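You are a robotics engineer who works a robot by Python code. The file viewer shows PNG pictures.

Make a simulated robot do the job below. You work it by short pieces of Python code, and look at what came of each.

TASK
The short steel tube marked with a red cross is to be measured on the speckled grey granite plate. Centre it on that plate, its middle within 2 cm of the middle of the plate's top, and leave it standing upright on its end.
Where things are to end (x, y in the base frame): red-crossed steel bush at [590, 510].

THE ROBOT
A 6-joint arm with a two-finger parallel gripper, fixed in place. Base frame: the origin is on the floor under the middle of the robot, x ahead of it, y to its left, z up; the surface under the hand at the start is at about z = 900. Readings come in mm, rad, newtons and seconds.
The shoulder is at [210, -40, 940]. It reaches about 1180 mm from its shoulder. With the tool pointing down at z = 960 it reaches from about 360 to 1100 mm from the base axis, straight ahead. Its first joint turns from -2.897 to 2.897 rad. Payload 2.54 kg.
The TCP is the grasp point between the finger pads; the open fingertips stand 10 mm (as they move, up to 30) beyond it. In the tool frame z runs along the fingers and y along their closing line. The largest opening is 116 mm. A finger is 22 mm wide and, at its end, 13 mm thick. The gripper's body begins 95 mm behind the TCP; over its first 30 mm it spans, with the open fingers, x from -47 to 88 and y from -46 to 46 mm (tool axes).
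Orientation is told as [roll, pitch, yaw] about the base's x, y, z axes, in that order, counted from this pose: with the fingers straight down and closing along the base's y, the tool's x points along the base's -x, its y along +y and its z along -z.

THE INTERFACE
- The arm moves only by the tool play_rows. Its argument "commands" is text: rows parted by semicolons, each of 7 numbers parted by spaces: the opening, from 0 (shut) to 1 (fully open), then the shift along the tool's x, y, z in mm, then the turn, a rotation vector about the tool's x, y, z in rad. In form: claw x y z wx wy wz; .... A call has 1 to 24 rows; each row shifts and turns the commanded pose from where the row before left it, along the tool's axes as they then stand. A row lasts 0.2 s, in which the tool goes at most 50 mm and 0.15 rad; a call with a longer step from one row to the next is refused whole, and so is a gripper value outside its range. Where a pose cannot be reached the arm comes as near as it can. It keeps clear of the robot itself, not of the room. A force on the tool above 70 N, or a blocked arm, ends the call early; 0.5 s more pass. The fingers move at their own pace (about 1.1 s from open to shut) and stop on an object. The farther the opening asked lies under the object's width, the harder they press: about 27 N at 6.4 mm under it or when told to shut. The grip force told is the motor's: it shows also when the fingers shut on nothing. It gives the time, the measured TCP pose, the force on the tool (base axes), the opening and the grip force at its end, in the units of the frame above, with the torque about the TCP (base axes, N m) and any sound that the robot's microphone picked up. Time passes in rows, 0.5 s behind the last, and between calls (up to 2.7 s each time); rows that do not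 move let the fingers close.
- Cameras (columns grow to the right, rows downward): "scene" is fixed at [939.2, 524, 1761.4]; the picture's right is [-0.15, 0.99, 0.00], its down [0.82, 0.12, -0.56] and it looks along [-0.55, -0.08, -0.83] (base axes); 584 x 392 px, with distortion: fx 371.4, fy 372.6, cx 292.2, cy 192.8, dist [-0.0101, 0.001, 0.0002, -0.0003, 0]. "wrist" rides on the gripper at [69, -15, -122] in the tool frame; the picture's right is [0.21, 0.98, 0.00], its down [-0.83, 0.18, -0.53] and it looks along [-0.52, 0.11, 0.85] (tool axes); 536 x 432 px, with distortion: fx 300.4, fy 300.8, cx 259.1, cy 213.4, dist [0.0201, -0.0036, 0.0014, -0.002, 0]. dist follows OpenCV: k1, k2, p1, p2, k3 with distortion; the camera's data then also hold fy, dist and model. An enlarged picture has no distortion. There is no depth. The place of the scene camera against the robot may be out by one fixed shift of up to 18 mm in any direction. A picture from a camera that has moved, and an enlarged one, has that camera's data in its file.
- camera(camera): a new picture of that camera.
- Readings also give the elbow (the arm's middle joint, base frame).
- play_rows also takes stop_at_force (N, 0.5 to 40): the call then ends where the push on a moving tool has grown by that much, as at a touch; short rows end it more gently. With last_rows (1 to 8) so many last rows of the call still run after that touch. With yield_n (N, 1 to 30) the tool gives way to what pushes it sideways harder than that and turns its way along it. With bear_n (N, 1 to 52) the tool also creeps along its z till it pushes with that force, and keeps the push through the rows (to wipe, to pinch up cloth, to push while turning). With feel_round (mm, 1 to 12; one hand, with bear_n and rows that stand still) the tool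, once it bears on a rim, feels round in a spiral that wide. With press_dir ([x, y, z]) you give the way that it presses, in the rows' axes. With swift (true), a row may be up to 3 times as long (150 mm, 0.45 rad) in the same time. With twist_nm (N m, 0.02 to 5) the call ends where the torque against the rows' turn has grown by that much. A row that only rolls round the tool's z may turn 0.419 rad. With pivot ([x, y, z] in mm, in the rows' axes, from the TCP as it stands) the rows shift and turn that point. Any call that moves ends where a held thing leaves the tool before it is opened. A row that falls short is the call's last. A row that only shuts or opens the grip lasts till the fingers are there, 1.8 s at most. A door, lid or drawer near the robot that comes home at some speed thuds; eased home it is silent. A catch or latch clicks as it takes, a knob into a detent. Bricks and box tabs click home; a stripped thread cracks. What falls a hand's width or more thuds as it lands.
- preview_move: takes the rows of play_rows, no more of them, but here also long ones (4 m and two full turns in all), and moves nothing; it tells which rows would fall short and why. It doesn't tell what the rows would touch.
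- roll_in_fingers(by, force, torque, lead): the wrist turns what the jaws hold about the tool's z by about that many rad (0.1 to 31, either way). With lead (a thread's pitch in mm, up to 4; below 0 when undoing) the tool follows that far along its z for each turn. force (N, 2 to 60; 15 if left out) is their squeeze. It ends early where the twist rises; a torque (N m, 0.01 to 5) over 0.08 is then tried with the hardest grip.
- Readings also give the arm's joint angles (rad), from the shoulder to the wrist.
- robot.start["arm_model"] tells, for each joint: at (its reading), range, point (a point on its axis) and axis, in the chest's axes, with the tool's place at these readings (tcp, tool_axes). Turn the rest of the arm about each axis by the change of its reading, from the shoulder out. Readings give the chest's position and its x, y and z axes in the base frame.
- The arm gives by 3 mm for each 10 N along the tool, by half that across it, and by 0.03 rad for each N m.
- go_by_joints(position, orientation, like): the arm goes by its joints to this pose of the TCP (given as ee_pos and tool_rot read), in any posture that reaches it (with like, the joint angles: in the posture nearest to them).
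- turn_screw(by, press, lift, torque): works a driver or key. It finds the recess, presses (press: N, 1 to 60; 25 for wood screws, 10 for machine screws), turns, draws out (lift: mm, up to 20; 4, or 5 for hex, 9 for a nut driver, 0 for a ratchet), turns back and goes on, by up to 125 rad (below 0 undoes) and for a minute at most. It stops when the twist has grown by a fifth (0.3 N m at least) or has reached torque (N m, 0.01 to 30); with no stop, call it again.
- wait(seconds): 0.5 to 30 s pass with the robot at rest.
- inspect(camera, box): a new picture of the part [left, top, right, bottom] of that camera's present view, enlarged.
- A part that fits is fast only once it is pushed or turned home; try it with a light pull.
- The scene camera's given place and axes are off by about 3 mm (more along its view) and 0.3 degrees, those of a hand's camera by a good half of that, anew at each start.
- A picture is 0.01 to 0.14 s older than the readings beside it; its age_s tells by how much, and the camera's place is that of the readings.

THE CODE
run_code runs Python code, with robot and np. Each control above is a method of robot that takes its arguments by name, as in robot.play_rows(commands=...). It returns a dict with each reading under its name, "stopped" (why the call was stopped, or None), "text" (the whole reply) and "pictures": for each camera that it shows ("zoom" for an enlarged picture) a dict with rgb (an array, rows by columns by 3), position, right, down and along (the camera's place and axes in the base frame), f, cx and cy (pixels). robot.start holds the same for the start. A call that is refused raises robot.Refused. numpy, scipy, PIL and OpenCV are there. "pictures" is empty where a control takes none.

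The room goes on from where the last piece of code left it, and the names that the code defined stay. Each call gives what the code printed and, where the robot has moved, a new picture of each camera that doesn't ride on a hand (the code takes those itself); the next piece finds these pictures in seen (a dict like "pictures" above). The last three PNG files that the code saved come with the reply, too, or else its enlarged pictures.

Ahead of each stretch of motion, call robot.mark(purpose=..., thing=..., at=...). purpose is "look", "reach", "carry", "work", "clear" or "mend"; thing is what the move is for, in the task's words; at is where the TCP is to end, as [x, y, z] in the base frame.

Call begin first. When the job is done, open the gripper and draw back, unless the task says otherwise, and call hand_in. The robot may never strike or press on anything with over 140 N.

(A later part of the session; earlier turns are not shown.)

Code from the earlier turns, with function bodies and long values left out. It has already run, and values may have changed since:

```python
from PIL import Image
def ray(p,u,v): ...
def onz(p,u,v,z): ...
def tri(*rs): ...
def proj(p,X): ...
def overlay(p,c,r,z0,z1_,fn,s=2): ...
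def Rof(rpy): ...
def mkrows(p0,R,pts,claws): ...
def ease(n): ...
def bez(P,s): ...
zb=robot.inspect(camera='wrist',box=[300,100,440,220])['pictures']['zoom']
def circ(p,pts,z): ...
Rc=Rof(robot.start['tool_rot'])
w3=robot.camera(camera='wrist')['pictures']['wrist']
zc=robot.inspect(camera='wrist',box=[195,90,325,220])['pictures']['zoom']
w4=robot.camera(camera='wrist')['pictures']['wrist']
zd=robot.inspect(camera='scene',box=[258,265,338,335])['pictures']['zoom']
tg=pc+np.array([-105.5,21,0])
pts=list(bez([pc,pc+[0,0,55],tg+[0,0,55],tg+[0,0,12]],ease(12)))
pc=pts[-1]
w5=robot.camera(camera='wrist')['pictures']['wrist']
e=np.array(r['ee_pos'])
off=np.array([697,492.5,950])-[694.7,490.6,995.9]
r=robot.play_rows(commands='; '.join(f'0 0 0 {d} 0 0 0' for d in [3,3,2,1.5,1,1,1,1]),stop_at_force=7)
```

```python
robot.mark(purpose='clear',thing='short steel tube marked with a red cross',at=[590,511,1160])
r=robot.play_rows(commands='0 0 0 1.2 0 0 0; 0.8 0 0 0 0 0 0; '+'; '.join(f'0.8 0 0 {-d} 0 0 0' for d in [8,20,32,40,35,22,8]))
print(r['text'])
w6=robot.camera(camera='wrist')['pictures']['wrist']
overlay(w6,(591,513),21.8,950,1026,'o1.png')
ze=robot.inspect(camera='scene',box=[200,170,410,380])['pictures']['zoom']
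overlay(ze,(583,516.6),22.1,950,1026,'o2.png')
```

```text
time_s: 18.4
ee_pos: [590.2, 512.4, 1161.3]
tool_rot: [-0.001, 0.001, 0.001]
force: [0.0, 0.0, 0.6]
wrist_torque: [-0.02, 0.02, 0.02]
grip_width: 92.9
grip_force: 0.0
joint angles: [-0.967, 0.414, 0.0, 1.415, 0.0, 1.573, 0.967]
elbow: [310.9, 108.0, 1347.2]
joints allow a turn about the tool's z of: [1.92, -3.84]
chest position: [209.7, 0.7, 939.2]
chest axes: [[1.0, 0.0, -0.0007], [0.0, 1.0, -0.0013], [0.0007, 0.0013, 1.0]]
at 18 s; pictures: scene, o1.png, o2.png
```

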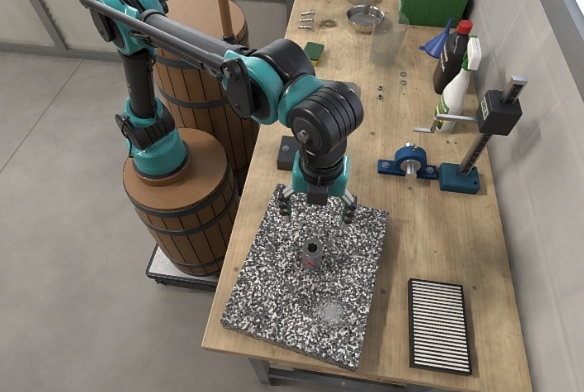

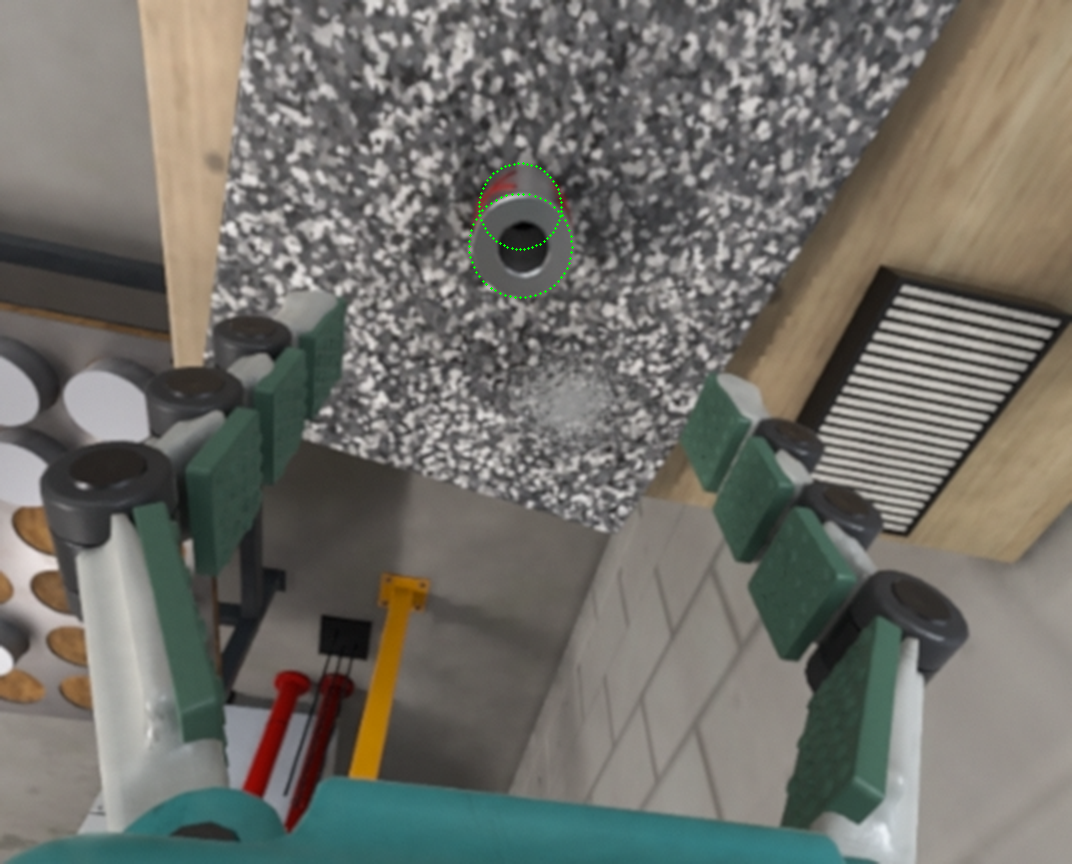

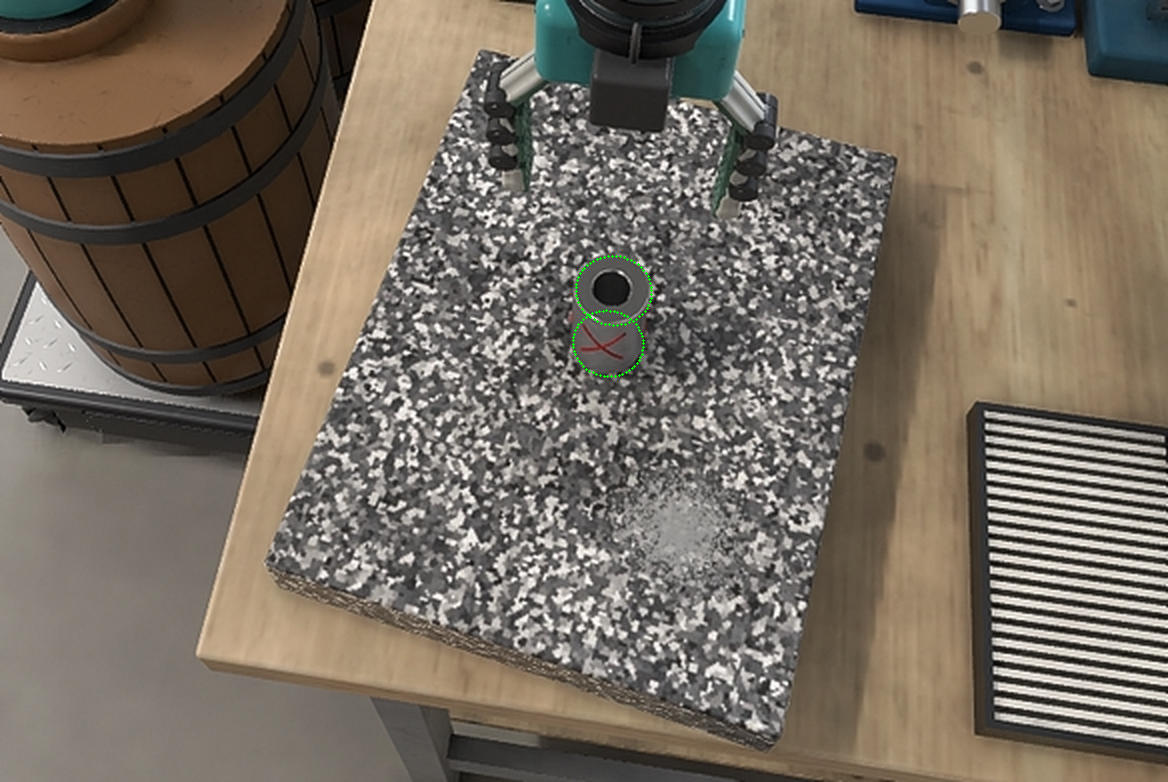

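Request:
hand_in()

```text
Handed in.
```

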